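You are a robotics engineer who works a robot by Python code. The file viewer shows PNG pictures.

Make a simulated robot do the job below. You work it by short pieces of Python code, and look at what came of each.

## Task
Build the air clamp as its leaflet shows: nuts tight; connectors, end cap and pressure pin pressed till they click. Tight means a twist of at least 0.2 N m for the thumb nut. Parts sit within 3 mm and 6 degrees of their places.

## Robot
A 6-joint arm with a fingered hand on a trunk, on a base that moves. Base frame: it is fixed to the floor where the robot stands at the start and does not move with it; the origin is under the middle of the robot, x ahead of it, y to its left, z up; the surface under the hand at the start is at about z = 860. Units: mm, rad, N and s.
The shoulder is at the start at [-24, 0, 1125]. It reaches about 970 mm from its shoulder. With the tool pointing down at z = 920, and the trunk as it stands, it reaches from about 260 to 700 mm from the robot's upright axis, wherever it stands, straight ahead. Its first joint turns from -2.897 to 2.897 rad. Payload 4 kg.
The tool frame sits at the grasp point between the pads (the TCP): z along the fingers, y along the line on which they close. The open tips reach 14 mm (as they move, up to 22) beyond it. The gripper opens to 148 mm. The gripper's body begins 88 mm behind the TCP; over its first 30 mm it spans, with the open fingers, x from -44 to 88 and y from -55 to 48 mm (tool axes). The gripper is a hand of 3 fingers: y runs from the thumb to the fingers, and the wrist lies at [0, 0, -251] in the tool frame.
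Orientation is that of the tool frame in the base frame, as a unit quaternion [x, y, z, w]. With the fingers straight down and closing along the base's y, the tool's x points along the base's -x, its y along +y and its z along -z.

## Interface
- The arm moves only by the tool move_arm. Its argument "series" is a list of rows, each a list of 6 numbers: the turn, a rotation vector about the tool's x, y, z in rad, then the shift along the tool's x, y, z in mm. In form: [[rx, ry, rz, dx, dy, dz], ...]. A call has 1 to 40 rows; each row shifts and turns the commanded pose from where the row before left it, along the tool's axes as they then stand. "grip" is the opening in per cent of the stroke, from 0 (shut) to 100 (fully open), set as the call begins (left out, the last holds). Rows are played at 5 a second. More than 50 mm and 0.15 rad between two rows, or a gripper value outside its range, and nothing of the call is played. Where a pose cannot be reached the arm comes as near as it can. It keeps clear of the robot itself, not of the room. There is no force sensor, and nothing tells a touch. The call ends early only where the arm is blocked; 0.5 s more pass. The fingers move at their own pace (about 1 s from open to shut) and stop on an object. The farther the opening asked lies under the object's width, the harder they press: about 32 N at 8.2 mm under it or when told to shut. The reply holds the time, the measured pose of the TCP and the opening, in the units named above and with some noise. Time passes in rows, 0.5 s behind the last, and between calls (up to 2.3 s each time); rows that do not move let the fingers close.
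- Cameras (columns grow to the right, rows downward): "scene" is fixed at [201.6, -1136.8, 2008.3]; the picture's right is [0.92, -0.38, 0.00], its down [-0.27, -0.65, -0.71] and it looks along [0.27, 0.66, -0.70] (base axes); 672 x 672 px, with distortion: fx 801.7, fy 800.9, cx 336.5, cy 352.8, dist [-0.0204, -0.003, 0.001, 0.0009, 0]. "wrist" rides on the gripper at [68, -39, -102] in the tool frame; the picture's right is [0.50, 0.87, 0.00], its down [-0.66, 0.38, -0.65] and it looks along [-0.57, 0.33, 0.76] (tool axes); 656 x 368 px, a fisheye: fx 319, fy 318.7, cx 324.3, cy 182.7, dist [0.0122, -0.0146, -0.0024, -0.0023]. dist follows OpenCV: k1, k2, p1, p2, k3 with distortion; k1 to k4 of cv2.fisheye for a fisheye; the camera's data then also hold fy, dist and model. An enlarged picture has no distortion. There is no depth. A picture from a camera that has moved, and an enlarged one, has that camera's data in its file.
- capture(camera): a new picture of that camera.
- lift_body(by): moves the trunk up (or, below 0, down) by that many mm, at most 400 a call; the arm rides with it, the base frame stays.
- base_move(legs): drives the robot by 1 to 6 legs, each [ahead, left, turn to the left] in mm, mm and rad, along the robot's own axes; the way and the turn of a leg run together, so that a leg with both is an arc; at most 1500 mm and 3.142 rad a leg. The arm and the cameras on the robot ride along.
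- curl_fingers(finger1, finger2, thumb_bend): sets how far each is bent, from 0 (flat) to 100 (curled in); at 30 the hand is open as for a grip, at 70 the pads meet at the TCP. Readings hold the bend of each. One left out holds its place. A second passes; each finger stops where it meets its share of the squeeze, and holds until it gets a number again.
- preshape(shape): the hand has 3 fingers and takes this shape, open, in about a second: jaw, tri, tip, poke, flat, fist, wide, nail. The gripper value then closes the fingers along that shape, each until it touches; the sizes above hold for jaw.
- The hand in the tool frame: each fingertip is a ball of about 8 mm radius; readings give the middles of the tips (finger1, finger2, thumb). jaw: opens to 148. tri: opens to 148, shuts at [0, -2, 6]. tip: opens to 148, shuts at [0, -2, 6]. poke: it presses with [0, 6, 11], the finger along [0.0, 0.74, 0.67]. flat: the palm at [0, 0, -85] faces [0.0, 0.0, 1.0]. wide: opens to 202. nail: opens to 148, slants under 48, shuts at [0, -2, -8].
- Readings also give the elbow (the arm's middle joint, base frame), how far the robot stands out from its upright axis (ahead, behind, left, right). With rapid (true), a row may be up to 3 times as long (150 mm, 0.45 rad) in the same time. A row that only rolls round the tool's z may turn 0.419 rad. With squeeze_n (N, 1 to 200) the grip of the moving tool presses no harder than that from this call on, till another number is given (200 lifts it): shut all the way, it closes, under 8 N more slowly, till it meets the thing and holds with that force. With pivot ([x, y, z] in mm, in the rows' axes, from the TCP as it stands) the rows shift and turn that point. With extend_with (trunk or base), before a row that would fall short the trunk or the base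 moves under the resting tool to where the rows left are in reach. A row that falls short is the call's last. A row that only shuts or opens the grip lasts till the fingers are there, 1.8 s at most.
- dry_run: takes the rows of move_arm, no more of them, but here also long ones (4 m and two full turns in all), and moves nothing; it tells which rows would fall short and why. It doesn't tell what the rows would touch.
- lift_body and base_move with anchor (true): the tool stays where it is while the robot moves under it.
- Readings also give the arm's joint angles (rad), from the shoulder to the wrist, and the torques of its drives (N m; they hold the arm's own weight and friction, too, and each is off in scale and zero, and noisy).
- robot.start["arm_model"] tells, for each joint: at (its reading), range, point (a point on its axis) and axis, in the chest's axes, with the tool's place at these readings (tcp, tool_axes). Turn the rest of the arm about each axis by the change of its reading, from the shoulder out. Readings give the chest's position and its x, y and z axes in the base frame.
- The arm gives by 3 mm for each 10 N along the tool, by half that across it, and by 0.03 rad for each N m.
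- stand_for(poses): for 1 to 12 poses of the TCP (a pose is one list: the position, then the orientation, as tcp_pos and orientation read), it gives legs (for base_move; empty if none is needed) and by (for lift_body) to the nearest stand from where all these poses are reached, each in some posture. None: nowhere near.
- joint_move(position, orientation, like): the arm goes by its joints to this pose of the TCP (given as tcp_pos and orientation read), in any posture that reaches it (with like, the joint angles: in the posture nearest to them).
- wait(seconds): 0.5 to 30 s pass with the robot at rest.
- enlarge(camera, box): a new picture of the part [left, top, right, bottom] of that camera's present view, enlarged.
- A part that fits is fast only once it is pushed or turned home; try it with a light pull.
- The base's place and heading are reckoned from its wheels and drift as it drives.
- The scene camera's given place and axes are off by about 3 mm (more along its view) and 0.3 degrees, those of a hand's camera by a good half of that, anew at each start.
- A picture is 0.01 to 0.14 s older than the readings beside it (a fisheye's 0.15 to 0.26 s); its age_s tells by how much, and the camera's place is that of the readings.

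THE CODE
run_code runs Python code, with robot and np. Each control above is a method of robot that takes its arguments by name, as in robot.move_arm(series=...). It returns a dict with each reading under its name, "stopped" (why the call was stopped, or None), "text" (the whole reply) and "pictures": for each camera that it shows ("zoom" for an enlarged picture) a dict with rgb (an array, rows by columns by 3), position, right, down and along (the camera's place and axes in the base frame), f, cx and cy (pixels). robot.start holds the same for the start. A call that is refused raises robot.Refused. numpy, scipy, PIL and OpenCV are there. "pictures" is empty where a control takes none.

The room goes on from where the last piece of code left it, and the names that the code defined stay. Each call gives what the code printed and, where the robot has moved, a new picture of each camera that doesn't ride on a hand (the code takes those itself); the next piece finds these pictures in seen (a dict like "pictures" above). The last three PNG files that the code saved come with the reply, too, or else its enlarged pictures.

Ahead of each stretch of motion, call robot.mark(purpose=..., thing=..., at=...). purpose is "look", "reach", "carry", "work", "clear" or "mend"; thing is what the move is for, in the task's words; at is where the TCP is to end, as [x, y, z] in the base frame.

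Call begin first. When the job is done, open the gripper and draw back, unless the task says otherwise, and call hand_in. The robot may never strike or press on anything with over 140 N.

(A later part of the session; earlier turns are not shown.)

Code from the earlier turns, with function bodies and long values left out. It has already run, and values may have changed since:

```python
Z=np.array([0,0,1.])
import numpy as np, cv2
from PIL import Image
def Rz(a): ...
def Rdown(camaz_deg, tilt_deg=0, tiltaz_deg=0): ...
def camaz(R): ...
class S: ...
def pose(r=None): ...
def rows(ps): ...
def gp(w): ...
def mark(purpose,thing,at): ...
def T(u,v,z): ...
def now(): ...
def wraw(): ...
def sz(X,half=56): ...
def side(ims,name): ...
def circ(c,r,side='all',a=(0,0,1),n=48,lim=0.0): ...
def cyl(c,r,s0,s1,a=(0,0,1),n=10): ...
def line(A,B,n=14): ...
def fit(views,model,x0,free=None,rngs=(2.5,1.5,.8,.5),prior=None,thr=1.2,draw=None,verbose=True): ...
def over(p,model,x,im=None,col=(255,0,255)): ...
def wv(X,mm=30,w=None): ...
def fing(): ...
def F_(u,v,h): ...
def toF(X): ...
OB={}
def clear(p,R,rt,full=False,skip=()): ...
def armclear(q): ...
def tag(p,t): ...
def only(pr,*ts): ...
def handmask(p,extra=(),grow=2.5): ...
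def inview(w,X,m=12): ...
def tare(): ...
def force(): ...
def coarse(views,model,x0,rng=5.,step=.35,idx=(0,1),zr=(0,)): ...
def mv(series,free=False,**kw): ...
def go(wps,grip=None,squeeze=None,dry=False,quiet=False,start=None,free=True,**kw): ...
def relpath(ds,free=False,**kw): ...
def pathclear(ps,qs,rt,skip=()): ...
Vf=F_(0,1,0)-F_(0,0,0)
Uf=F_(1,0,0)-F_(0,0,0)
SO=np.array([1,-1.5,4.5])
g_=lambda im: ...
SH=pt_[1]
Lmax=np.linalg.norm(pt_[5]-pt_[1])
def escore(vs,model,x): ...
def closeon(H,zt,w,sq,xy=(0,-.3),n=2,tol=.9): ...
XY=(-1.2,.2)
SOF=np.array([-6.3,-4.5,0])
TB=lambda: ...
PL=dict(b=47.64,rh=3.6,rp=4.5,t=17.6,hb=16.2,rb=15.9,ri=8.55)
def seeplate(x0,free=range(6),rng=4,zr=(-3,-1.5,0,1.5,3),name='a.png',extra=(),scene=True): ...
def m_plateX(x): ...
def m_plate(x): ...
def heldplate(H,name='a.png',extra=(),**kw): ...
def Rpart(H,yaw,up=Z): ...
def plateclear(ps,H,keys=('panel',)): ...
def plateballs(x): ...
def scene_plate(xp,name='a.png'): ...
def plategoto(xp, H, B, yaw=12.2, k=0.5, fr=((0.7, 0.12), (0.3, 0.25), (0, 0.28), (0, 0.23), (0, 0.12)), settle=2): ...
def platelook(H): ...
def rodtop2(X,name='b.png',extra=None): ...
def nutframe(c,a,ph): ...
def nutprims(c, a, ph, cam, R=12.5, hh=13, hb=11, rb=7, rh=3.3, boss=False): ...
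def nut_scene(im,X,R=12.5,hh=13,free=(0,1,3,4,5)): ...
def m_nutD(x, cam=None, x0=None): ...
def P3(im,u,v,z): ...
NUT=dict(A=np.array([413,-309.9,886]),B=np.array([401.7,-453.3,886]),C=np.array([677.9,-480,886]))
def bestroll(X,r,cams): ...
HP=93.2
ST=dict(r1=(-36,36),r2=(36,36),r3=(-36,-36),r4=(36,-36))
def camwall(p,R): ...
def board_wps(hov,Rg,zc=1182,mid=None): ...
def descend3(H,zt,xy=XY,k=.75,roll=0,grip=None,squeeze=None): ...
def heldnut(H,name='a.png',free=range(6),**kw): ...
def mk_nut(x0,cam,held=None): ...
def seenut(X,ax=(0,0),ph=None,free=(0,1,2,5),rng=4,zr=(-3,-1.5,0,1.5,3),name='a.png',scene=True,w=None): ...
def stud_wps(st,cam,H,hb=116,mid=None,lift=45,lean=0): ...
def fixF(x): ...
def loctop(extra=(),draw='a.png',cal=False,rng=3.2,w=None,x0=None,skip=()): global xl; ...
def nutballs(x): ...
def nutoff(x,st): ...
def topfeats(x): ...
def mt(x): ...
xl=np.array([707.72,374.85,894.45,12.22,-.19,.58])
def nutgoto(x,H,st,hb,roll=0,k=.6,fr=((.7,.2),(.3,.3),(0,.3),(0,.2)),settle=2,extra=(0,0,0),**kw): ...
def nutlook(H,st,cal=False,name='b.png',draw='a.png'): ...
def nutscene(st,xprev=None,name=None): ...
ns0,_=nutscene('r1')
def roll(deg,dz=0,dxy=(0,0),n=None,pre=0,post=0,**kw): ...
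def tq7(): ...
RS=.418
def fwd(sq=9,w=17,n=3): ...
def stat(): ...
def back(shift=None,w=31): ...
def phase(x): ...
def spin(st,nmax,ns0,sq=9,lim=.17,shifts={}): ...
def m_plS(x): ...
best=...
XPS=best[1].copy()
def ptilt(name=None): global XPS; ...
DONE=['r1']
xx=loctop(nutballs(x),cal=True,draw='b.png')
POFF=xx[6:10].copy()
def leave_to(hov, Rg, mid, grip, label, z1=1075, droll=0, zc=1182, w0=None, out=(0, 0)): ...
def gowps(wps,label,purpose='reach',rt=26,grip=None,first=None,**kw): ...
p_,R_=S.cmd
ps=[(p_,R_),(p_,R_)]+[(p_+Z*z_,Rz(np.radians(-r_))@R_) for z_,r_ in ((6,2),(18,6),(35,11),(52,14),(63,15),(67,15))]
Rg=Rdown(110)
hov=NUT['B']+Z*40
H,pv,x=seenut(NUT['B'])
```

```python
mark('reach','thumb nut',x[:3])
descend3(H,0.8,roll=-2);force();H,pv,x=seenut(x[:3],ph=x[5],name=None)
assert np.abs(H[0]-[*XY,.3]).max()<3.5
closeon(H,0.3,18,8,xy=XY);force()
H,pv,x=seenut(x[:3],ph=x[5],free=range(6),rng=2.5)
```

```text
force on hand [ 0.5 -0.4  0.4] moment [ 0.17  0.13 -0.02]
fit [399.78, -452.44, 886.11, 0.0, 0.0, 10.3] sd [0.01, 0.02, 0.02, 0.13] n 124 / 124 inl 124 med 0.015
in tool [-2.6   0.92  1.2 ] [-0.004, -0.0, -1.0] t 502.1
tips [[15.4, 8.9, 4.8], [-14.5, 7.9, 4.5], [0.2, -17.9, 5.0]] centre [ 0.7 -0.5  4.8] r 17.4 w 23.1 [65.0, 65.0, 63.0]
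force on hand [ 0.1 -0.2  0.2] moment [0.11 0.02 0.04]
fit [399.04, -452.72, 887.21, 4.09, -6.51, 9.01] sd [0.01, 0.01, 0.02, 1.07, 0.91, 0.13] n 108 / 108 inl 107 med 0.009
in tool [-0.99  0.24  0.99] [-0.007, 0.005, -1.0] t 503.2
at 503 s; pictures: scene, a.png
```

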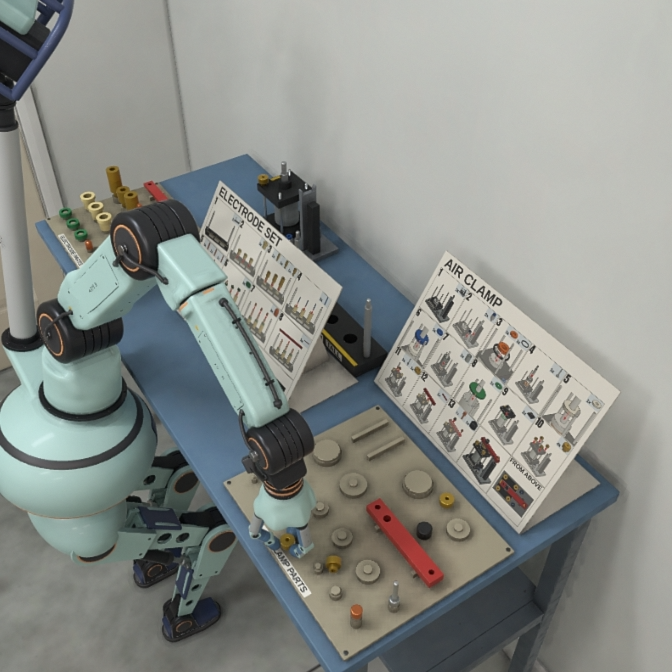

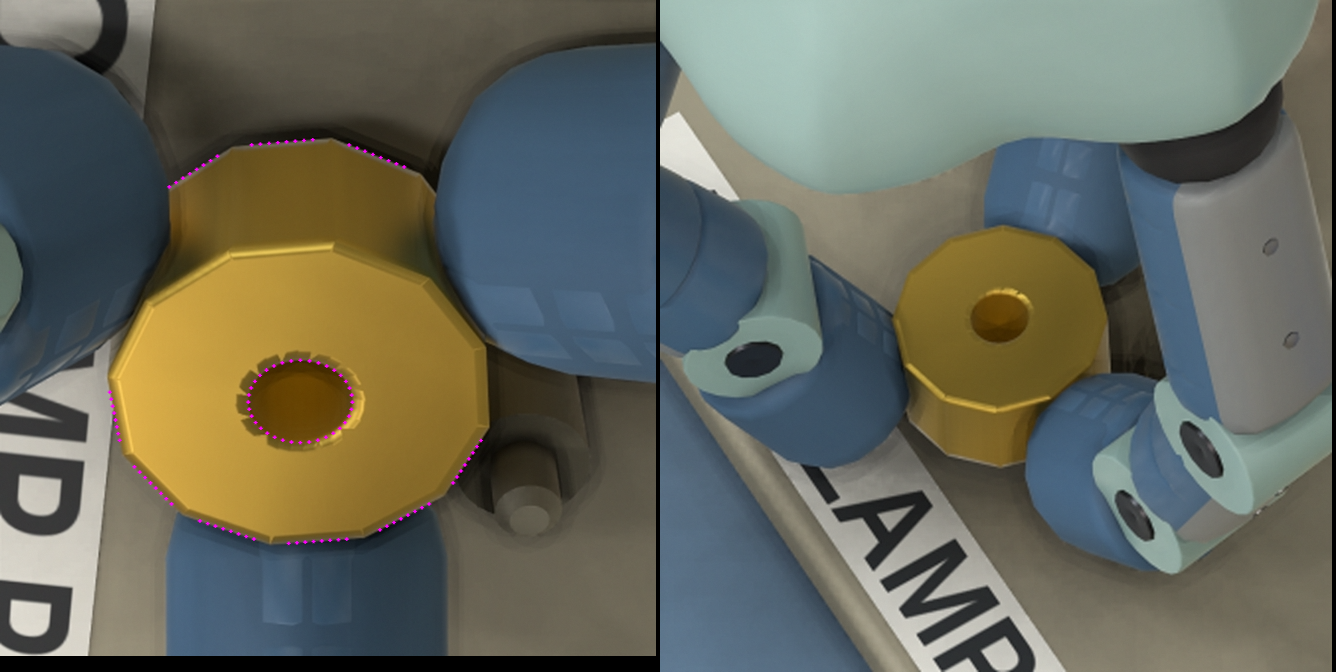

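```python
wps=stud_wps('r4',172,H,hb=120,mid=T(410,-450,1120))
ps,qs=go(wps,dry=True,step=44,acc=14,blend=25)
print([np.round(toF(p)).tolist() for p,_ in ps[-7:]],[round(Lmax-np.linalg.norm(p-R[:,2]*251-SH)) for p,R in ps[-7:]],min(camwall(p,R) for p,R in ps))
c=min(clear(p,R,18,full=True)[0] for p,R in ps);print(c);assert c[0]>6
gowps(wps,'thumb nut','carry',rt=18,step=44,acc=14,blend=25);tare()
H,x=nutlook(H,'r4')
```

```text
ik err 0.0 margins [1.47, 1.39, 0.75, 2.63, 0.34, 1.88] end [-0.35, 0.62, 0.0, 0.8, -0.07, 1.53, -0.38] rows 29
every row is in reach
[[-74.0, -126.0, 258.0], [-47.0, -97.0, 242.0], [-20.0, -69.0, 225.0], [12.0, -48.0, 207.0], [34.0, -36.0, 181.0], [35.0, -35.0, 155.0], [35.0, -35.0, 141.0]] [85, 68, 49, 35, 30, 31, 32] 141.81175380915215
(14.5, 'rod', 'f1')
ik err 0.0 margins [1.47, 1.39, 0.75, 2.63, 0.34, 1.88] end [-0.35, 0.62, 0.0, 0.8, -0.07, 1.53, -0.38] rows 29
every row is in reach
min clear (14.5, 'rod', 'f1') at row 29 of 29 | leaflet 58.0 at 18
at [ 748.5  351.  1035. ] err [0.1 3.5 0.1] rot err [2.0, -0.0, 2.0] cmd err [0.1 0.  0. ] w 23.1 t 509.6
fit [749.47, 349.87, 1034.24, 4.93, -18.64, 11.12] sd [0.02, 0.01, 0.03, 1.08, 1.3, 0.16] n 107 / 108 inl 107 med 0.016
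in tool [-1.53 -0.24  0.97] [-0.023, -0.008, -1.0] t 510.1
fit [708.66, 375.42, 893.28, 12.07, -16.9, 8.85] sd [0.14, 0.09, 0.08, 0.03, 1.32, 0.93] n 202 / 320 inl 180 med 0.054
[('r2', 75), ('r4', 47), ('boss', 74)]
nut bottom h 119.63 off stud [-0.    1.44] top off [0.44 0.88] tilt [ 22. -27.] phase 11.1
at 510 s; pictures: scene, b.png, a.png
```

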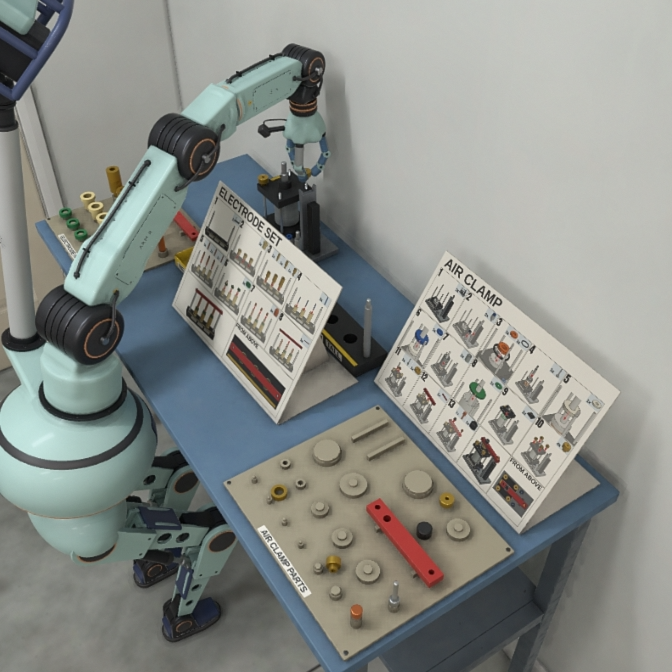

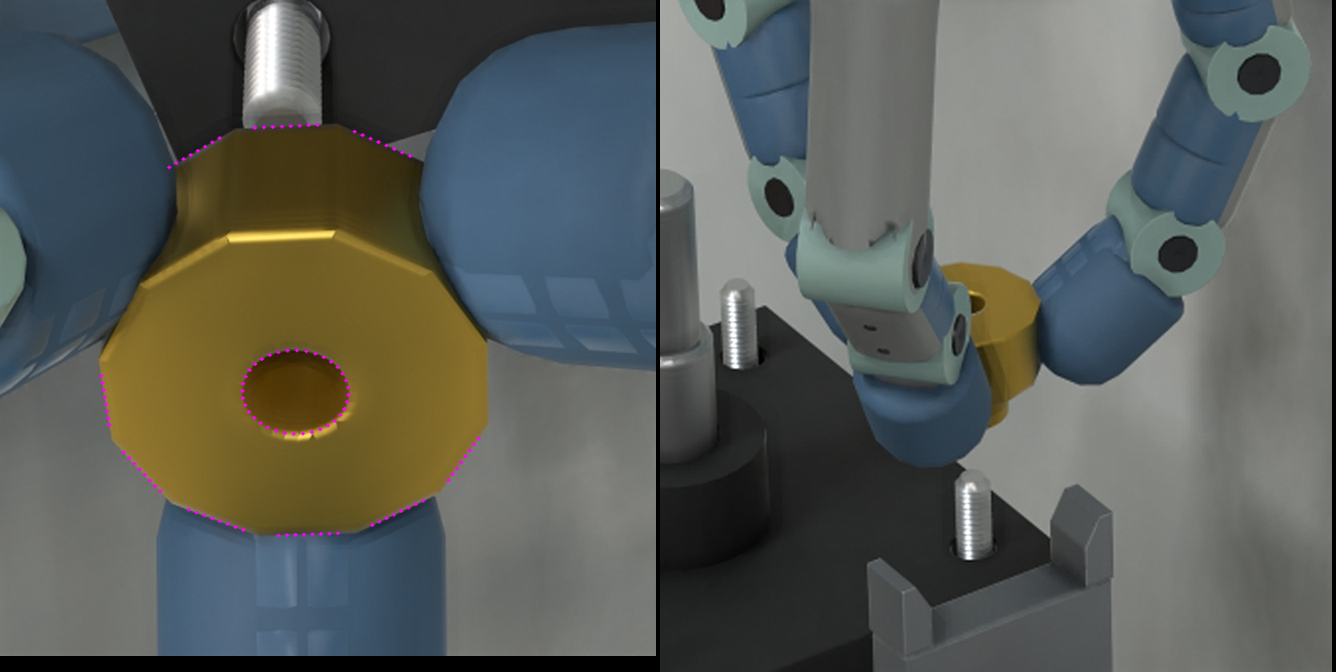

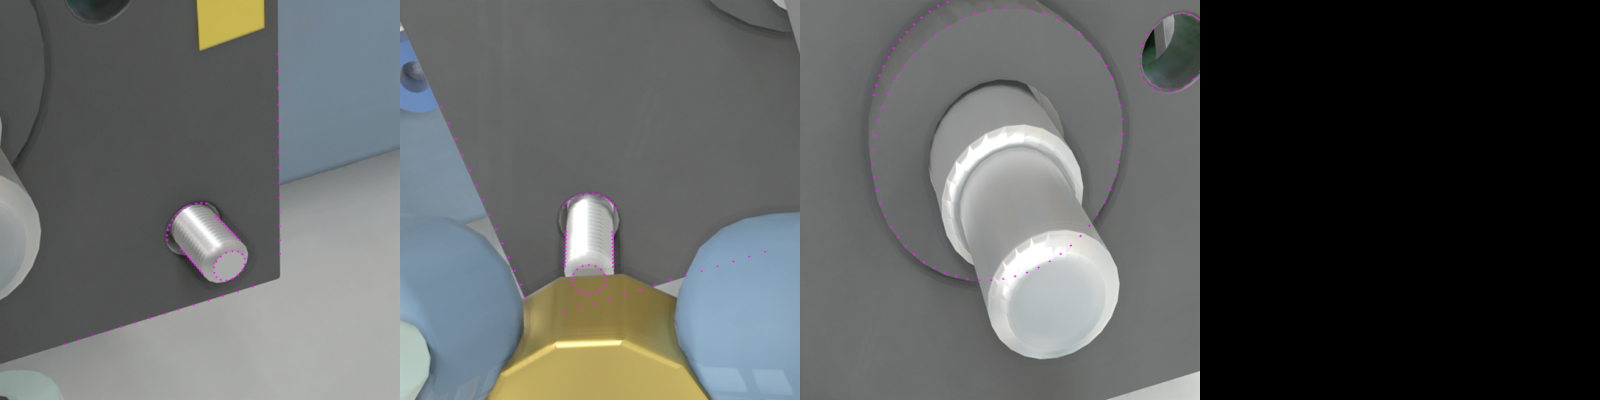

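```python
TW=.6
def loctop(extra=(),draw='a.png',cal=True,rng=3.2,w=None,x0=None,skip=()):
    global xl
    w=w or wraw();x0=np.r_[707,375,893.4,12.2,0,0] if x0 is None else np.r_[x0[:4],0,0];G,a=fixF(x0);d=topfeats(x0);vs=[]
    rodb=[(G(0,0,h),8.5 if h<130 else 6.5) for h in range(112,158,3)]
    nb=[(G(*ST[k],h),r) for k in DONE for h,r in ((HP+4,8),(HP+14,14))]
    plb=[(G(u,v,h),6.5) for u in np.linspace(-43,43,12) for v in np.linspace(-43,43,12) for h in (HP-5,HP-13)]+[(G(22*np.cos(t),22*np.sin(t),h),8) for t in np.arange(0,6.28,.4) for h in range(8,70,7)]
    for n in d:
        if n not in skip and inview(w,d[n][0]): vs.append(handmask(tag(wv(d[n][0],mm=d[n][1],w=w),n),list(extra)+rodb+nb+(plb if n.endswith('lo') else []),grow=1))
    def model(x):
        d=topfeats(x);return [only(dict(q),p['tag']) for p in vs for q in d[p['tag']][2]]
    c0=x0.copy();x0=coarse(vs,model,x0,rng=rng,step=.4,zr=(-3,-2,-1,0,1,2,3))
    pri=lambda x:[x[4]*TW,x[5]*TW,(x[3]-c0[3])*1.5,*((x[:3]-c0[:3])*.03)]
    x=fit(vs,model,x0,rngs=(1.2,.8,.5,.3),prior=pri,verbose=not cal)
    if cal: x=fit(vs,model,np.r_[x,POFF],rngs=(.8,.5,.3),prior=lambda x:pri(x)+list((x[6:10]-POFF)*.3))
    print([(p['tag'],int(e[2].sum())) for p,e in zip(vs,S.E) if e[2].sum()])
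    if draw:
        ims=[cv2.resize(g_(over(p,model,x)),(400,400),interpolation=cv2.INTER_AREA) for p,e in zip(vs,S.E) if e[2].sum()];ims+=[ims[0]*0]*(-len(ims)%4)
        Image.fromarray(np.vstack([np.hstack(ims[i:i+4]) for i in range(0,len(ims),4)])).save(draw)
    xl=x[:6].copy();return x
def nutlook(H,st,cal=True,name='b.png',draw='a.png'):
    H,pv,x=heldnut(H,name=name);xx=loctop(nutballs(x),cal=cal,draw=draw);h,d=nutoff(x,st);return H,x
H,x=nutlook(H,'r4',name=None);ptilt()
```

```text
fit [749.48, 349.87, 1034.23, 4.82, -18.46, 11.2] sd [0.02, 0.01, 0.03, 1.03, 1.26, 0.16] n 107 / 108 inl 107 med 0.015
in tool [-1.53 -0.24  0.98] [-0.022, -0.008, -1.0] t 510.1
fit [708.07, 375.43, 893.28, 11.98, -11.26, 9.92, -0.05, 0.28, 0.97, -0.57] sd [0.11, 0.06, 0.07, 0.04, 1.04, 0.69, 0.04, 0.04, 0.08, 0.05] n 206 / 320 inl 186 med 0.043
[('r2', 75), ('r4', 47), ('boss', 74)]
nut bottom h 119.83 off stud [-0.03  1.37] top off [0.3  0.79] tilt [ 16. -28.] phase 11.2
plate tilt [-11.1  14.7] yaw 11.8 [699.19 374.42 998.4 ] score 146
at 510 s; pictures: a.png
```

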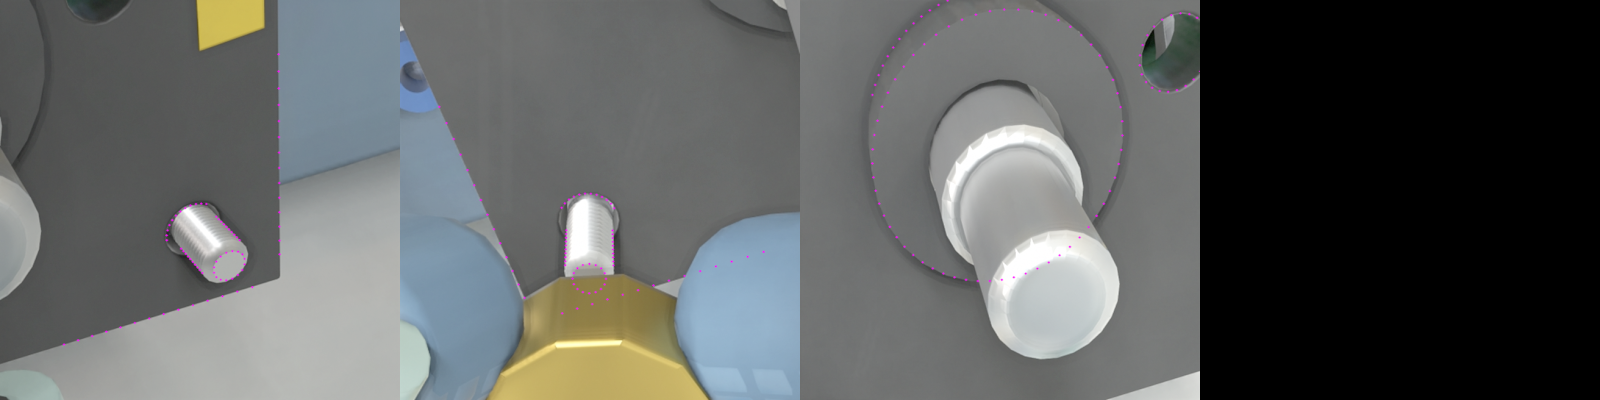

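```python
POFF=np.r_[POFF[:4],0,0]
def topfeats(x):
    G,a=fixF(x);o=x[6:12] if len(x)>6 else POFF;c,s=np.cos(np.radians(o[3])),np.sin(np.radians(o[3]));tv=np.array([o[4],o[5],0])/1e3
    def P(u,v,h=0):
        r=G(c*u-s*v,s*u+c*v,h)-x[:3];return G(o[0],o[1],HP+o[2])+r+tv*h-Z*(tv@r)
    b=PL['b'];d={};ap=(a+tv)/np.linalg.norm(a+tv)
    for k,(u,v) in ST.items():
        su,sv=np.sign(u),np.sign(v)
        pr_=[line(P(su*b,sv*(b-2)),P(su*b,sv*14),14),line(P(su*(b-2),sv*b),P(su*14,sv*b),14)]
        if k not in DONE: pr_+=[circ(P(u,v),PL['rh'],'near',ap,n=24,lim=.35),cyl(G(u,v),2.93,HP+3,105,a,n=10),circ(G(u,v,108),2.0,'all',a,n=16)]
        d[k]=(G(u*.92,v*.92,HP+5),24,pr_)
        d[k+'lo']=(G(u,v,25),24,[cyl(G(u,v),3.0,4,45,a,n=16)])
    d['boss']=(P(0,0,10),24,[circ(P(0,0,PL['hb']),PL['rb'],'all',ap,n=60),circ(P(0,0,0),PL['rb'],'near',ap,n=40,lim=.3),circ(P(0,PL['pv'],0),PL['rp'],'all',ap,n=24)])
    return d
def loctop(extra=(),draw='a.png',cal=True,rng=3.2,w=None,x0=None,skip=()):
    global xl
    w=w or wraw();x0=np.r_[707,375,893.4,12.2,0,0] if x0 is None else np.r_[x0[:4],0,0];G,a=fixF(x0);d=topfeats(x0);vs=[]
    rodb=[(G(0,0,h),8.5 if h<130 else 6.5) for h in range(112,158,3)]
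    nb=[(G(*ST[k],h),r) for k in DONE for h,r in ((HP+4,8),(HP+14,14))]
    plb=[(G(u,v,h),6.5) for u in np.linspace(-43,43,12) for v in np.linspace(-43,43,12) for h in (HP-5,HP-13)]+[(G(22*np.cos(t),22*np.sin(t),h),8) for t in np.arange(0,6.28,.4) for h in range(8,70,7)]
    for n in d:
        if n not in skip and inview(w,d[n][0]): vs.append(handmask(tag(wv(d[n][0],mm=d[n][1],w=w),n),list(extra)+rodb+nb+(plb if n.endswith('lo') else []),grow=1))
    def model(x):
        d=topfeats(x);return [only(dict(q),p['tag']) for p in vs for q in d[p['tag']][2]]
    c0=x0.copy();x0=coarse(vs,model,x0,rng=rng,step=.4,zr=(-3,-2,-1,0,1,2,3))
    pri=lambda x:[(x[3]-c0[3])*1.5,*((x[:3]-c0[:3])*.03)]
    x=fit(vs,model,x0,free=(0,1,2,3),rngs=(1.2,.8,.5),prior=pri,verbose=False)
    x=fit(vs,model,np.r_[x,POFF],free=(0,1,2,3,6,7,8,9,10,11),rngs=(.8,.5,.3),prior=lambda x:pri(x)+list((x[6:12]-POFF)*[.3,.3,.3,.3,.01,.01]))
    print([(p['tag'],int(e[2].sum())) for p,e in zip(vs,S.E) if e[2].sum()])
    if draw:
        ims=[cv2.resize(g_(over(p,model,x)),(400,400),interpolation=cv2.INTER_AREA) for p,e in zip(vs,S.E) if e[2].sum()];ims+=[ims[0]*0]*(-len(ims)%4)
        Image.fromarray(np.vstack([np.hstack(ims[i:i+4]) for i in range(0,len(ims),4)])).save(draw)
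    xl=x[:6].copy();S.xx=x;return x
H,x=nutlook(H,'r4',name=None)
```

```text
fit [749.47, 349.87, 1034.23, 4.71, -18.52, 11.2] sd [0.02, 0.01, 0.03, 1.04, 1.27, 0.16] n 107 / 108 inl 107 med 0.015
in tool [-1.53 -0.24  0.98] [-0.022, -0.008, -1.0] t 510.1
fit [706.99, 376.2, 893.45, 12.26, 0.0, 0.0, 0.01, 0.44, 0.76, -0.84, -11.89, 10.32] sd [0.04, 0.04, 0.07, 0.04, 0.04, 0.04, 0.09, 0.05, 1.04, 0.69] n 206 / 320 inl 189 med 0.044
[('r2', 75), ('r4', 47), ('boss', 74)]
nut bottom h 120.39 off stud [-0.44  1.59] top off [-0.34  1.21] tilt [  5. -19.] phase 11.2
at 510 s; pictures: a.png
```

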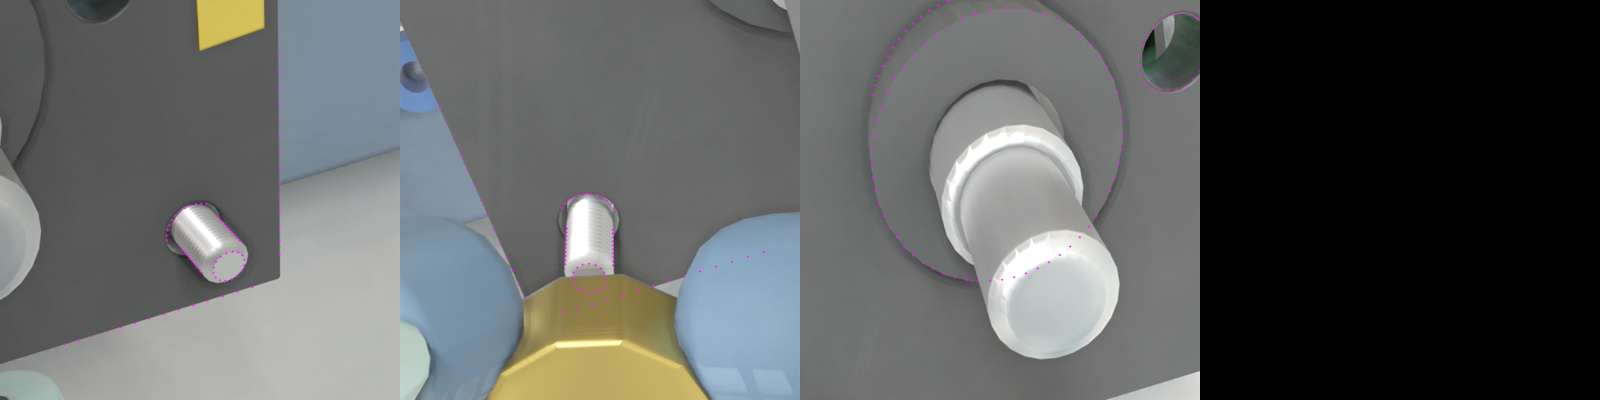

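```python
POFF=S.xx[6:12].copy();print(nutscene('r1',ns0)[0]-ns0)
mark('carry','thumb nut',F_(36,-36,130))
nutgoto(x,H,'r4',110.3,roll=10)
H,x=nutlook(H,'r4');force()
```

```text
[-0.01 -0.01 -4.55]
at [747.6, 350.1, 1025.1] t 511.3 err [-1.   1.9  0.1] cam -178.0
fit [748.78, 349.19, 1024.29, -0.59, 0.17, 21.22] sd [0.02, 0.01, 0.03, 1.03, 1.29, 0.16] n 107 / 108 inl 107 med 0.015
in tool [-1.45 -0.26  0.84] [-0.022, -0.007, -1.0] t 511.3
fit [707.55, 376.82, 893.75, 12.21, 0.0, 0.0, 0.01, 0.39, 0.68, -0.78, -11.93, 6.24] sd [0.05, 0.06, 0.09, 0.04, 0.06, 0.05, 0.1, 0.04, 0.86, 0.56] n 188 / 320 inl 180 med 0.037
[('r2', 69), ('r4', 20), ('boss', 89)]
nut bottom h 110.14 off stud [-1.56 -0.06] top off [-1.57 -0.05] tilt [-1.  0.] phase 21.2
force on hand [ 0.  -0.7  1.3] moment [0.11 0.03 0.09]
at 511 s; pictures: scene, b.png, a.png
```

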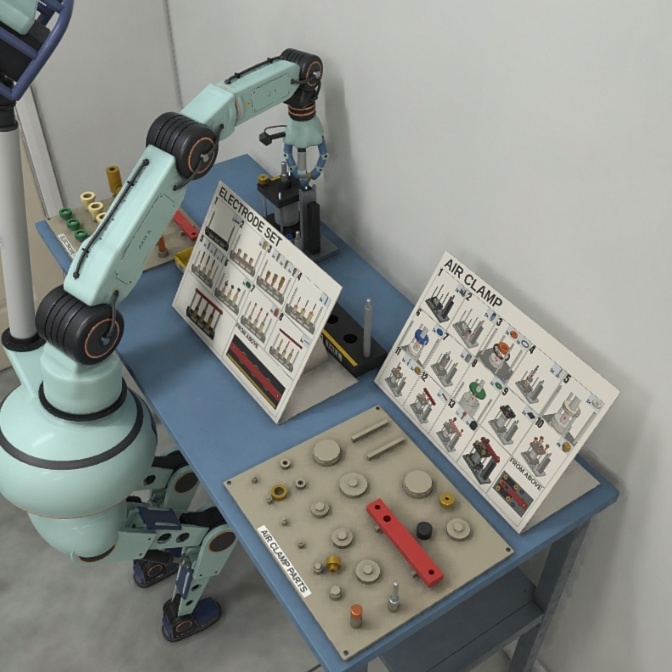

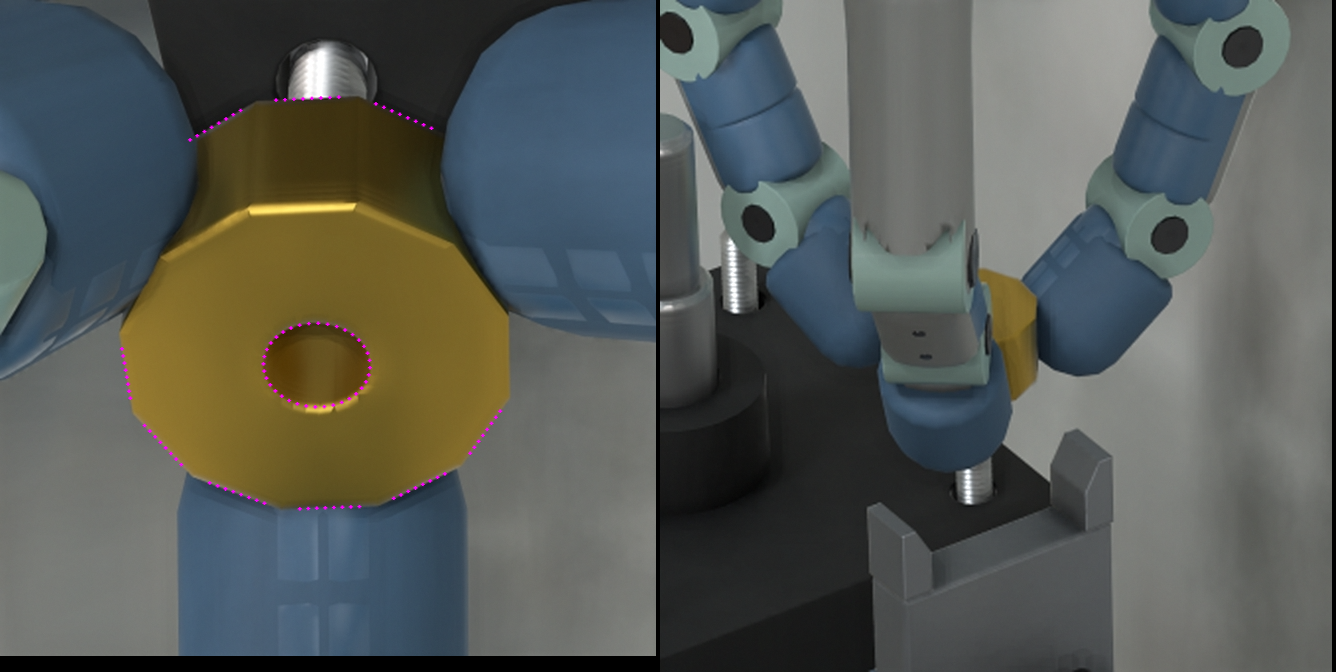

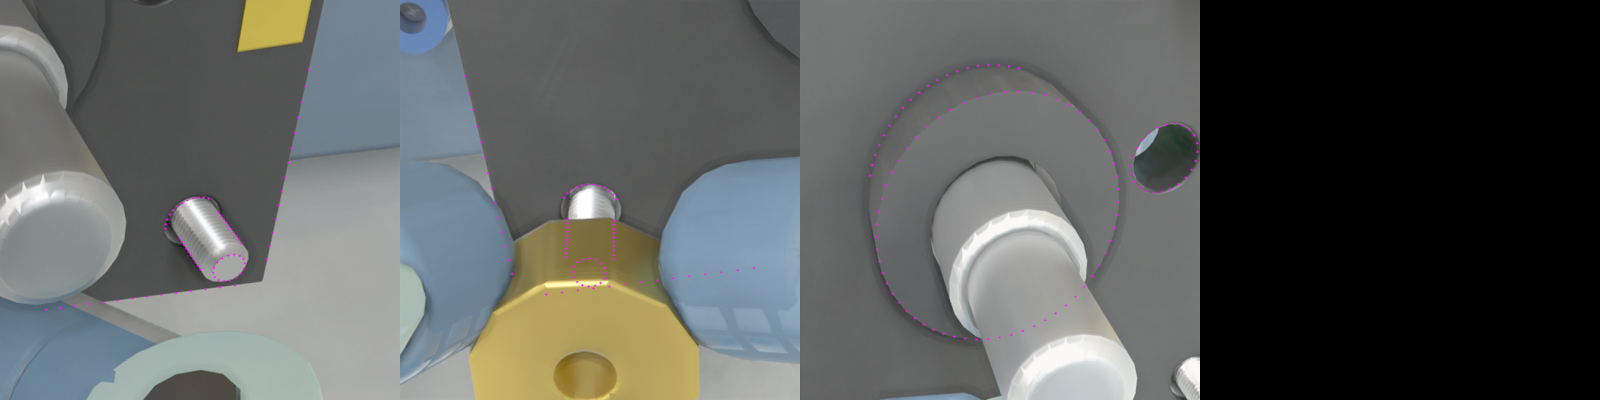

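```python
tare()
def onto(st,dxy,h_now,first=6.5):
    mark('carry','thumb nut',S.cmd[0]-Z*(h_now-97))
    relpath([np.r_[dxy,-.6],-Z*1.6,-Z*2.1,-Z*(first-4.3),Z*0]);F=force()
    if F[2]>3: return False
    d=h_now-first-96.6
    relpath([-Z*d*.36,-Z*d*.36,-Z*d*.28,Z*0,Z*0]);force();print((pose()[0]-S.cmd[0]).round(1));return True
print(onto('r4',(1.3,0),110.1))
H,x=nutlook(H,'r4')
```

```text
at [748.3, 349.6, 1017.4] w 23.2 t 512.5
force on hand [ 0.4  0.6 -1.5] moment [-0.14  0.07 -0.03]
at [747.8, 349.6, 1013.0] w 23.6 t 513.7
force on hand [-0.7  0.3  1.1] moment [-0.01 -0.14 -0.09]
[-2.1  1.4  1.5]
True
fit [748.56, 348.48, 1012.45, 0.09, -0.57, 21.43] sd [0.02, 0.01, 0.02, 0.88, 1.08, 0.13] n 107 / 108 inl 107 med 0.013
in tool [-1.18 -0.64  0.58] [-0.023, -0.007, -1.0] t 513.7
fit [706.07, 375.97, 894.53, 12.2, 0.0, 0.0, 0.08, 0.48, 0.45, -0.86, -11.91, 5.02] sd [0.13, 0.14, 0.22, 0.04, 0.16, 0.11, 0.22, 0.05, 1.28, 0.81] n 166 / 320 inl 157 med 0.037
[('r2', 64), ('r4', 3), ('boss', 89)]
nut bottom h 97.52 off stud [-0.31  0.09] top off [-0.3   0.08] tilt [ 0. -1.] phase 21.4
at 514 s; pictures: scene, b.png, a.png
```

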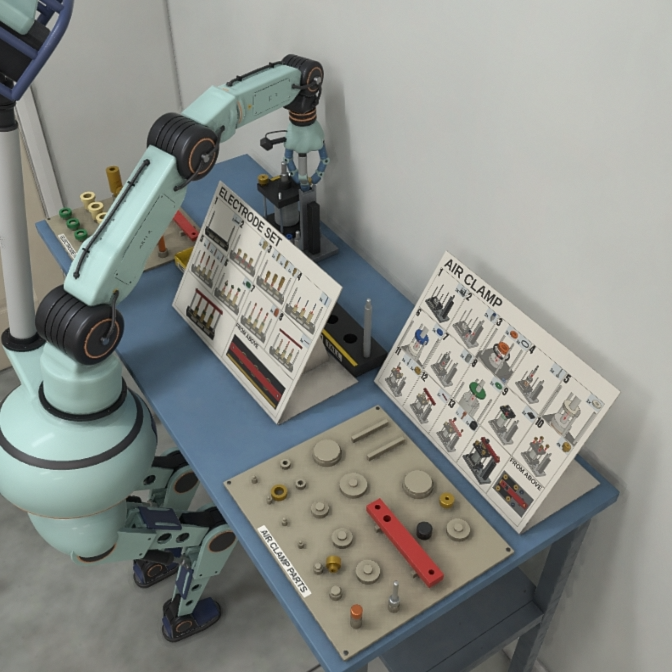

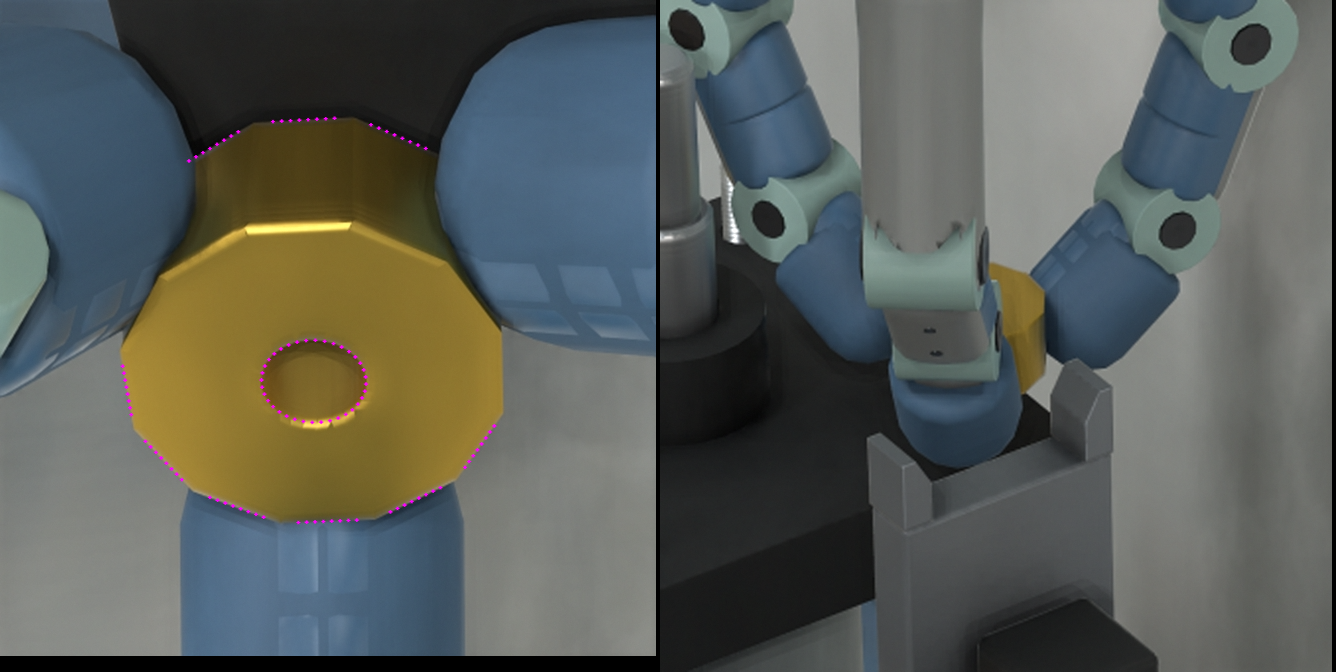

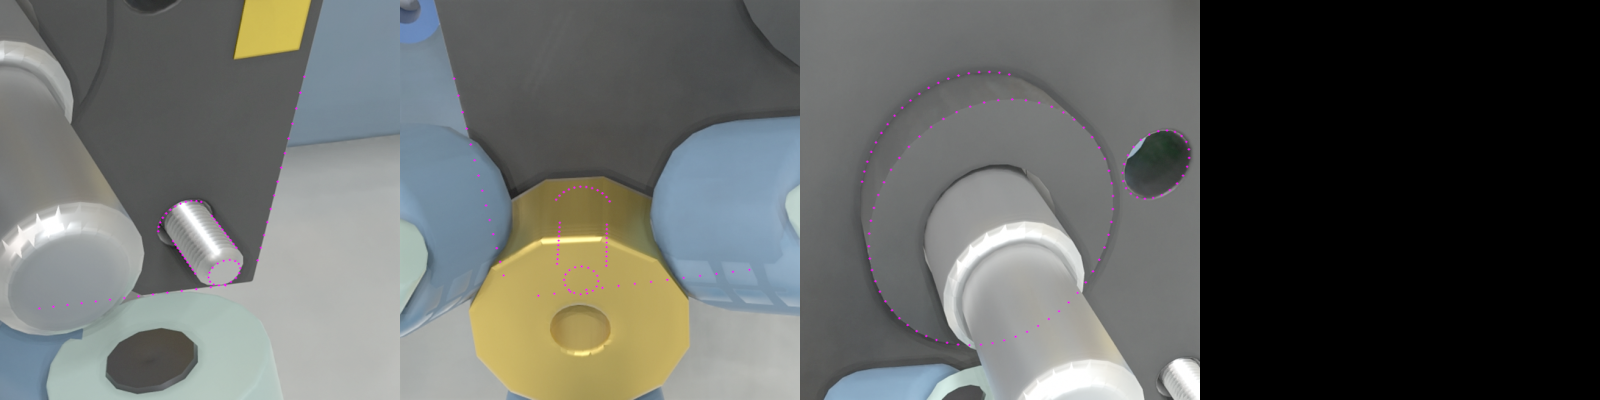

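```python
def upright_row(shift=(0,0,0),cam=None,piv=(0,0,6)):
    p_,R_=S.cmd;Rn=Rdown(camaz(R_) if cam is None else cam);pv_=np.array(piv,float)
    return rows([(p_,R_),(p_+R_@pv_-Rn@pv_+np.array(shift,float),Rn)])
def spin2(nmax,sq=9,lim=.13,first=None,shifts={},base=None):
    tq=[]
    for i in range(nmax):
        f0=first if (i==0 and first is not None) else ([[0,0,0]+list(S.cmd[1].T@np.array(shifts[i],float))] if i in shifts else [[0]*6])
        r=mv(f0+[[0,0,-RS,0,0,0]]*3,grip=gp(31));t0=tq7();assert r['stopped'] is None,r['stopped']
        r=fwd(sq);assert r['stopped'] is None,r['stopped']
        print(i,'back tq %.2f'%t0,end=' ');stat();tq.append(tq7())
        if base is not None and abs(tq7()-base)>lim: return True,tq
    return False,tq
mark('work','thumb nut',S.cmd[0])
mv([[0,0,RS,0,0,0]]*3);stat();fing()
print(spin2(6,first=upright_row((-.6,.3,-1.0))))
now();H,pv,x=heldnut(H,name='b.png');fing();ptilt('a.png');print(x[:3])
```

```text
t 514.8 cam 110.0 lag -0.1 tq7 -0.12 w 23.5 err [-0.9  1.   0.6] force on hand [ 1.7 -2.2  1.9] moment [-0.39 -0.11 -0.12]
tips [[14.9, 7.4, 5.6], [-15.6, 8.6, 5.3], [0.8, -18.4, 4.5]] centre [-0.7 -0.8  5.1] r 17.6 w 23.5 [66.0, 65.0, 63.0]
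0 back tq -0.06 t 517.9 cam 110.2 lag 0.0 tq7 -0.06 w 24.2 err [ 1.1  1.4 -0.4] force on hand [ 2.6 -3.3 -1.3] moment [-0.33 -0.   -0.06]
1 back tq -0.03 t 521.2 cam 110.0 lag -0.1 tq7 -0.04 w 23.5 err [ 1.1  1.7 -0.6] force on hand [ 3.4 -1.1 -3.2] moment [-0.27  0.04 -0.04]
2 back tq -0.03 t 524.8 cam 110.0 lag -0.1 tq7 -0.04 w 23.5 err [-1.1  1.2 -0.2] force on hand [ 3.1 -1.6 -0.9] moment [-0.03  0.08 -0.04]
3 back tq -0.08 t 528.3 cam 110.0 lag -0.1 tq7 0.00 w 25.0 err [-0.2  1.3 -0.4] force on hand [ 1.3 -3.2 -3.3] moment [-0.21 -0.26  0.  ]
4 back tq 0.01 t 531.7 cam 110.0 lag -0.1 tq7 -0.05 w 23.3 err [ 0.3  1.6 -0.2] force on hand [ 2.7 -1.2 -3.6] moment [-0.03  0.09 -0.05]
5 back tq -0.12 t 535.2 cam 110.0 lag -0.1 tq7 -0.06 w 23.9 err [0.1 1.5 1.4] force on hand [ 2.2 -2.7 -0. ] moment [-0.16  0.05 -0.06]
(False, [np.float64(-0.060000000000000005), np.float64(-0.04), np.float64(-0.04), np.float64(0.0), np.float64(-0.049999999999999996), np.float64(-0.060000000000000005)])
fit [749.66, 347.92, 1012.31, -1.8, 0.31, 11.73] sd [0.01, 0.02, 0.02, 1.05, 0.87, 0.13] n 105 / 108 inl 104 med 0.010
in tool [-1.93  0.49 -0.41] [-0.002, -0.005, -1.0] t 535.7
tips [[13.6, 8.7, 4.7], [-14.8, 10.0, 4.9], [-0.4, -18.5, 5.1]] centre [-1.1 -1.   4.9] r 17.6 w 23.9 [66.0, 65.0, 63.0]
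plate tilt [-9.5 13.4] yaw 11.9 [699.12 374.25 998.56] score 140
[ 749.66  347.92 1012.31]
at 536 s; pictures: scene, b.png, a.png
```

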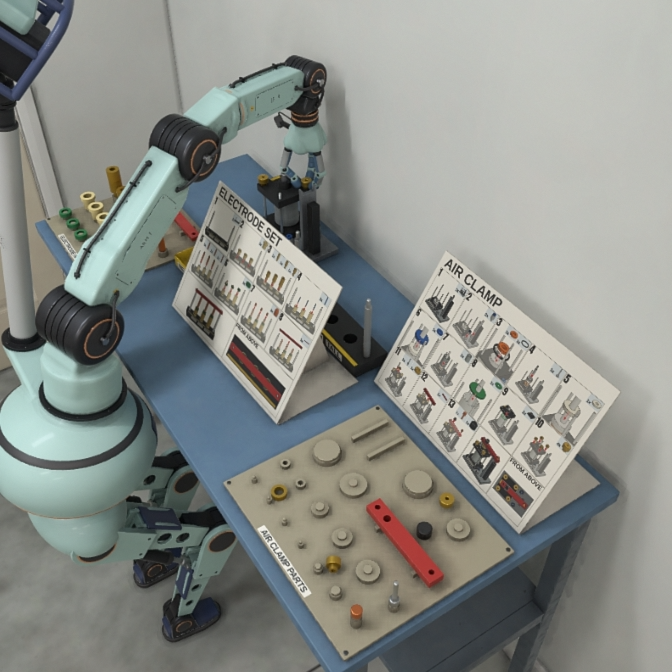

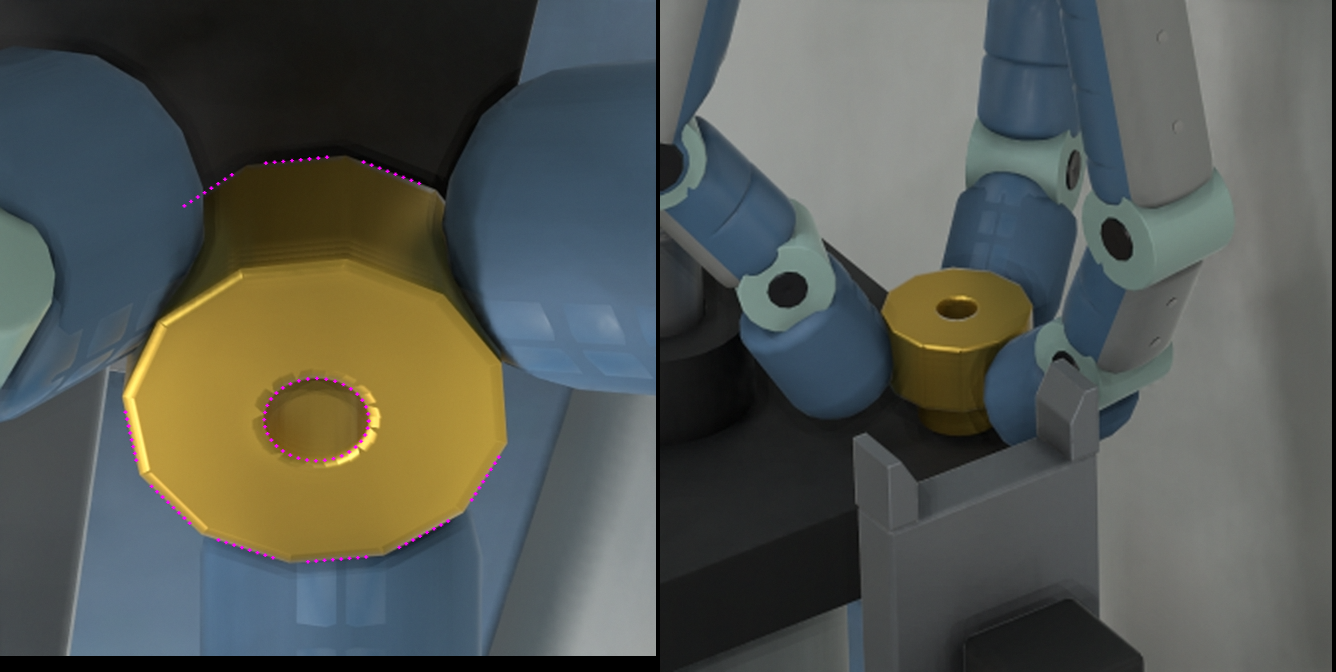

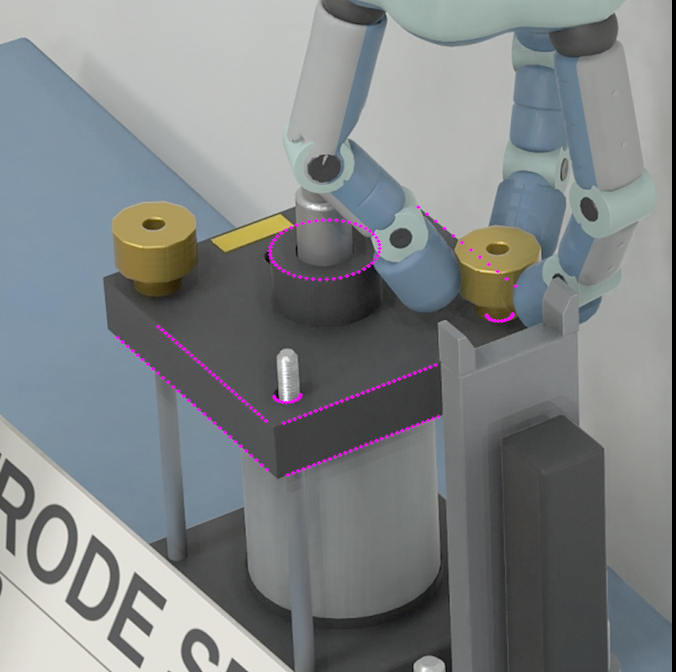

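```python
ns4,_=nutscene('r4');print(ns4,nutscene('r1',ns0)[0]-ns0)
def spin3(st,ns,nmax,sq=9,lim=.13,shifts={},base=-.04,dzstop=-9):
    for i in range(nmax):
        f0=[[0,0,0]+list(S.cmd[1].T@np.array(shifts[i],float))] if i in shifts else [[0]*6]
        r=mv(f0+[[0,0,-RS,0,0,0]]*3,grip=gp(31));t0=tq7();assert r['stopped'] is None,r['stopped']
        r=fwd(sq);assert r['stopped'] is None,r['stopped']
        dz=(nutscene(st,ns)[0]-ns)[2] if ns is not None else 0
        print(i,'dz %.2f'%dz,'back tq %.2f'%t0,end=' ');stat()
        if abs(tq7()-base)>lim or dz<dzstop: return True
    return False
print(spin3('r4',ns4,10,shifts={0:(.6,-.5,-1),6:(0,0,-1)}));ptilt('a.png')
```

```text
[ 740.76  343.08 1007.4 ] [-0.01 -0.01 -4.57]
0 dz -0.02 back tq -0.09 t 538.7 cam 110.0 lag -0.1 tq7 -0.01 w 24.6 err [-0.2  0.8  0.5] force on hand [ 0.6 -3.6 -2.5] moment [-0.06  0.02 -0.01]
1 dz -0.31 back tq -0.05 t 542.0 cam 110.2 lag 0.0 tq7 -0.07 w 24.2 err [-1.6  1.5 -0.9] force on hand [ 2.  -3.3 -3.2] moment [-0.18  0.04 -0.07]
2 dz -0.39 back tq -0.02 t 545.4 cam 109.8 lag -0.4 tq7 -0.07 w 24.0 err [-1.1  0.8 -1.3] force on hand [ 0.4 -3.7 -3.9] moment [-0.09 -0.11 -0.07]
3 dz -0.67 back tq -0.05 t 548.5 cam 110.0 lag -0.1 tq7 -0.10 w 24.6 err [-0.1  2.2 -0.9] force on hand [ 1.  -2.9 -4.7] moment [-0.3  -0.18 -0.1 ]
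4 dz -0.95 back tq -0.12 t 552.3 cam 110.0 lag -0.1 tq7 -0.06 w 26.2 err [ 0.7  1.6 -0.8] force on hand [ 2.5 -1.5 -2.1] moment [ 0.02  0.02 -0.06]
5 dz -1.00 back tq -0.08 t 555.6 cam 109.9 lag -0.3 tq7 -0.08 w 25.2 err [-1.1  1.  -1.2] force on hand [ 0.5 -3.1 -3.4] moment [-0.1  -0.1  -0.08]
6 dz -1.19 back tq -0.08 t 559.1 cam 109.9 lag -0.3 tq7 -0.07 w 24.7 err [-1.2  1.  -1. ] force on hand [ 1.8 -3.  -1.9] moment [-0.01 -0.05 -0.07]
7 dz -1.36 back tq 0.00 t 562.8 cam 109.9 lag -0.2 tq7 -0.03 w 24.9 err [ 0.1  1.3 -0.6] force on hand [ 1.  -3.  -0.7] moment [-0.13 -0.17 -0.03]
8 dz -1.58 back tq -0.03 t 567.1 cam 109.9 lag -0.3 tq7 -0.06 w 22.5 err [-1.2  1.1 -1.2] force on hand [ 2.1 -2.6 -0.9] moment [-0.32 -0.11 -0.06]
9 dz -1.81 back tq -0.03 t 571.0 cam 110.3 lag 0.2 tq7 -0.02 w 22.5 err [-0.3  1.7 -0.9] force on hand [-0.1 -2.5 -2.7] moment [-0.13 -0.11 -0.02]
False
plate tilt [-3.4  8.8] yaw 12.4 [698.03 373.56 998.88] score 140
at 571 s; pictures: scene, a.png
```

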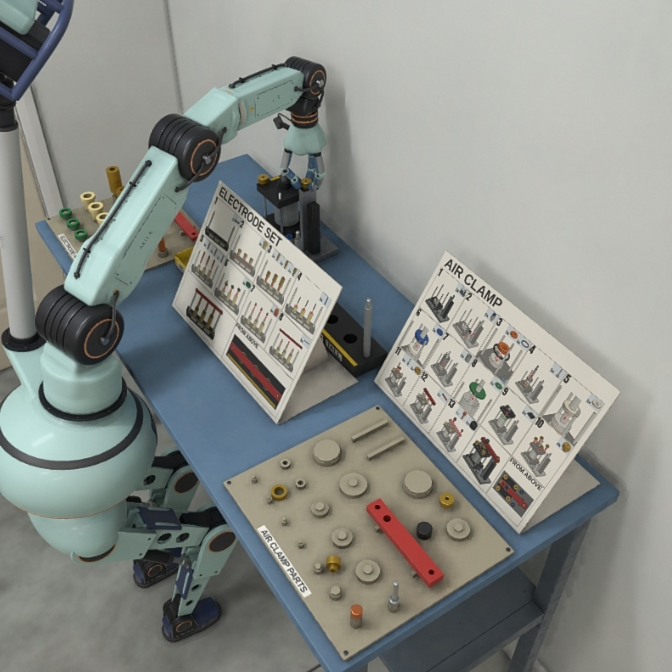

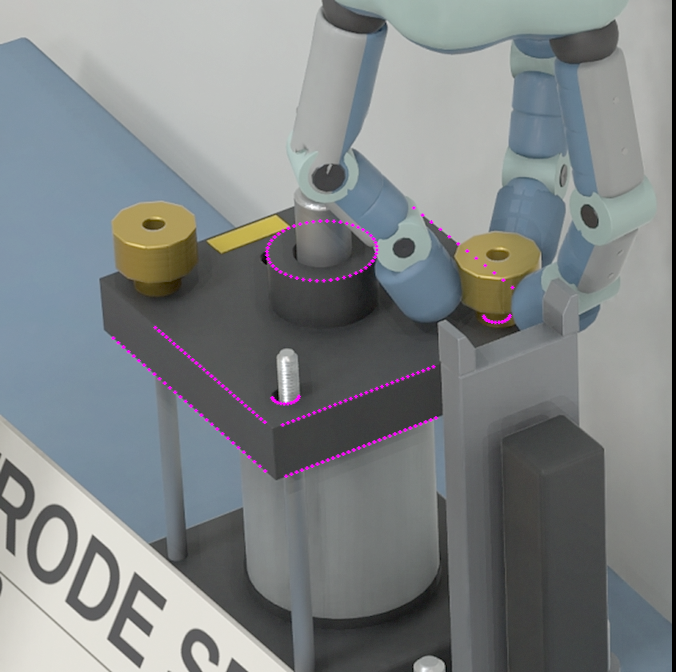

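```python
for j in range(5):
    t_=spin3('r4',ns4,1,base=-.055,lim=.12);ptilt('a.png');print('r1',(nutscene('r1',ns0)[0]-ns0)[2].round(2))
    if t_: break
H,pv,x=heldnut(H,name='b.png');fing()
```

```text
0 dz -2.04 back tq -0.08 t 574.5 cam 110.0 lag -0.1 tq7 -0.08 w 22.5 err [-0.7  0.9 -0.2] force on hand [-1.5 -4.4 -3.7] moment [-0.03 -0.11 -0.08]
plate tilt [-2.9  7.7] yaw 12.3 [698.25 373.82 998.56] score 140
r1 -4.6
0 dz -2.20 back tq -0.07 t 578.1 cam 109.9 lag -0.3 tq7 -0.06 w 24.2 err [-0.7  0.1  0.3] force on hand [ 0.5 -3.8 -3. ] moment [-0.13 -0.1  -0.06]
plate tilt [-1.3  7.1] yaw 12.2 [698.39 373.87 998.4 ] score 138
r1 -4.52
0 dz -2.31 back tq -0.06 t 581.7 cam 109.9 lag -0.3 tq7 0.03 w 23.0 err [-1.1  1.3 -0.5] force on hand [ 1.4 -3.3 -4.1] moment [-0.07  0.05  0.03]
plate tilt [-1.6  8.5] yaw 12.1 [698.41 373.64 998.4 ] score 140
r1 -4.44
0 dz -2.55 back tq -0.04 t 585.3 cam 109.9 lag -0.3 tq7 -0.01 w 24.2 err [-0.7  1.3  0.2] force on hand [ 0.2 -3.1 -4.2] moment [-0.21 -0.22 -0.01]
plate tilt [0.8 6.6] yaw 12.1 [698.41 373.54 998.4 ] score 139
r1 -4.43
0 dz -2.60 back tq -0.07 t 588.9 cam 110.0 lag -0.1 tq7 0.03 w 24.8 err [0.2 3.4 0.7] force on hand [ 3.6  1.8 -1.9] moment [-0.12 -0.11  0.03]
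plate tilt [0.6 5.6] yaw 12.1 [698.33 373.34 998.59] score 138
r1 -4.49
fit [748.85, 345.99, 1009.55, 0.58, -1.68, 1.16] sd [0.01, 0.02, 0.02, 1.07, 0.88, 0.14] n 102 / 108 inl 99 med 0.011
in tool [-5.47 -0.43 -0.34] [-0.004, 0.002, -1.0] t 588.9
tips [[12.4, 8.1, 4.6], [-10.9, 12.5, 4.0], [0.2, -19.1, 4.7]] centre [-1.6 -2.   4.4] r 17.2 w 24.8 [67.0, 66.0, 63.0]
at 589 s; pictures: scene, a.png, b.png
```

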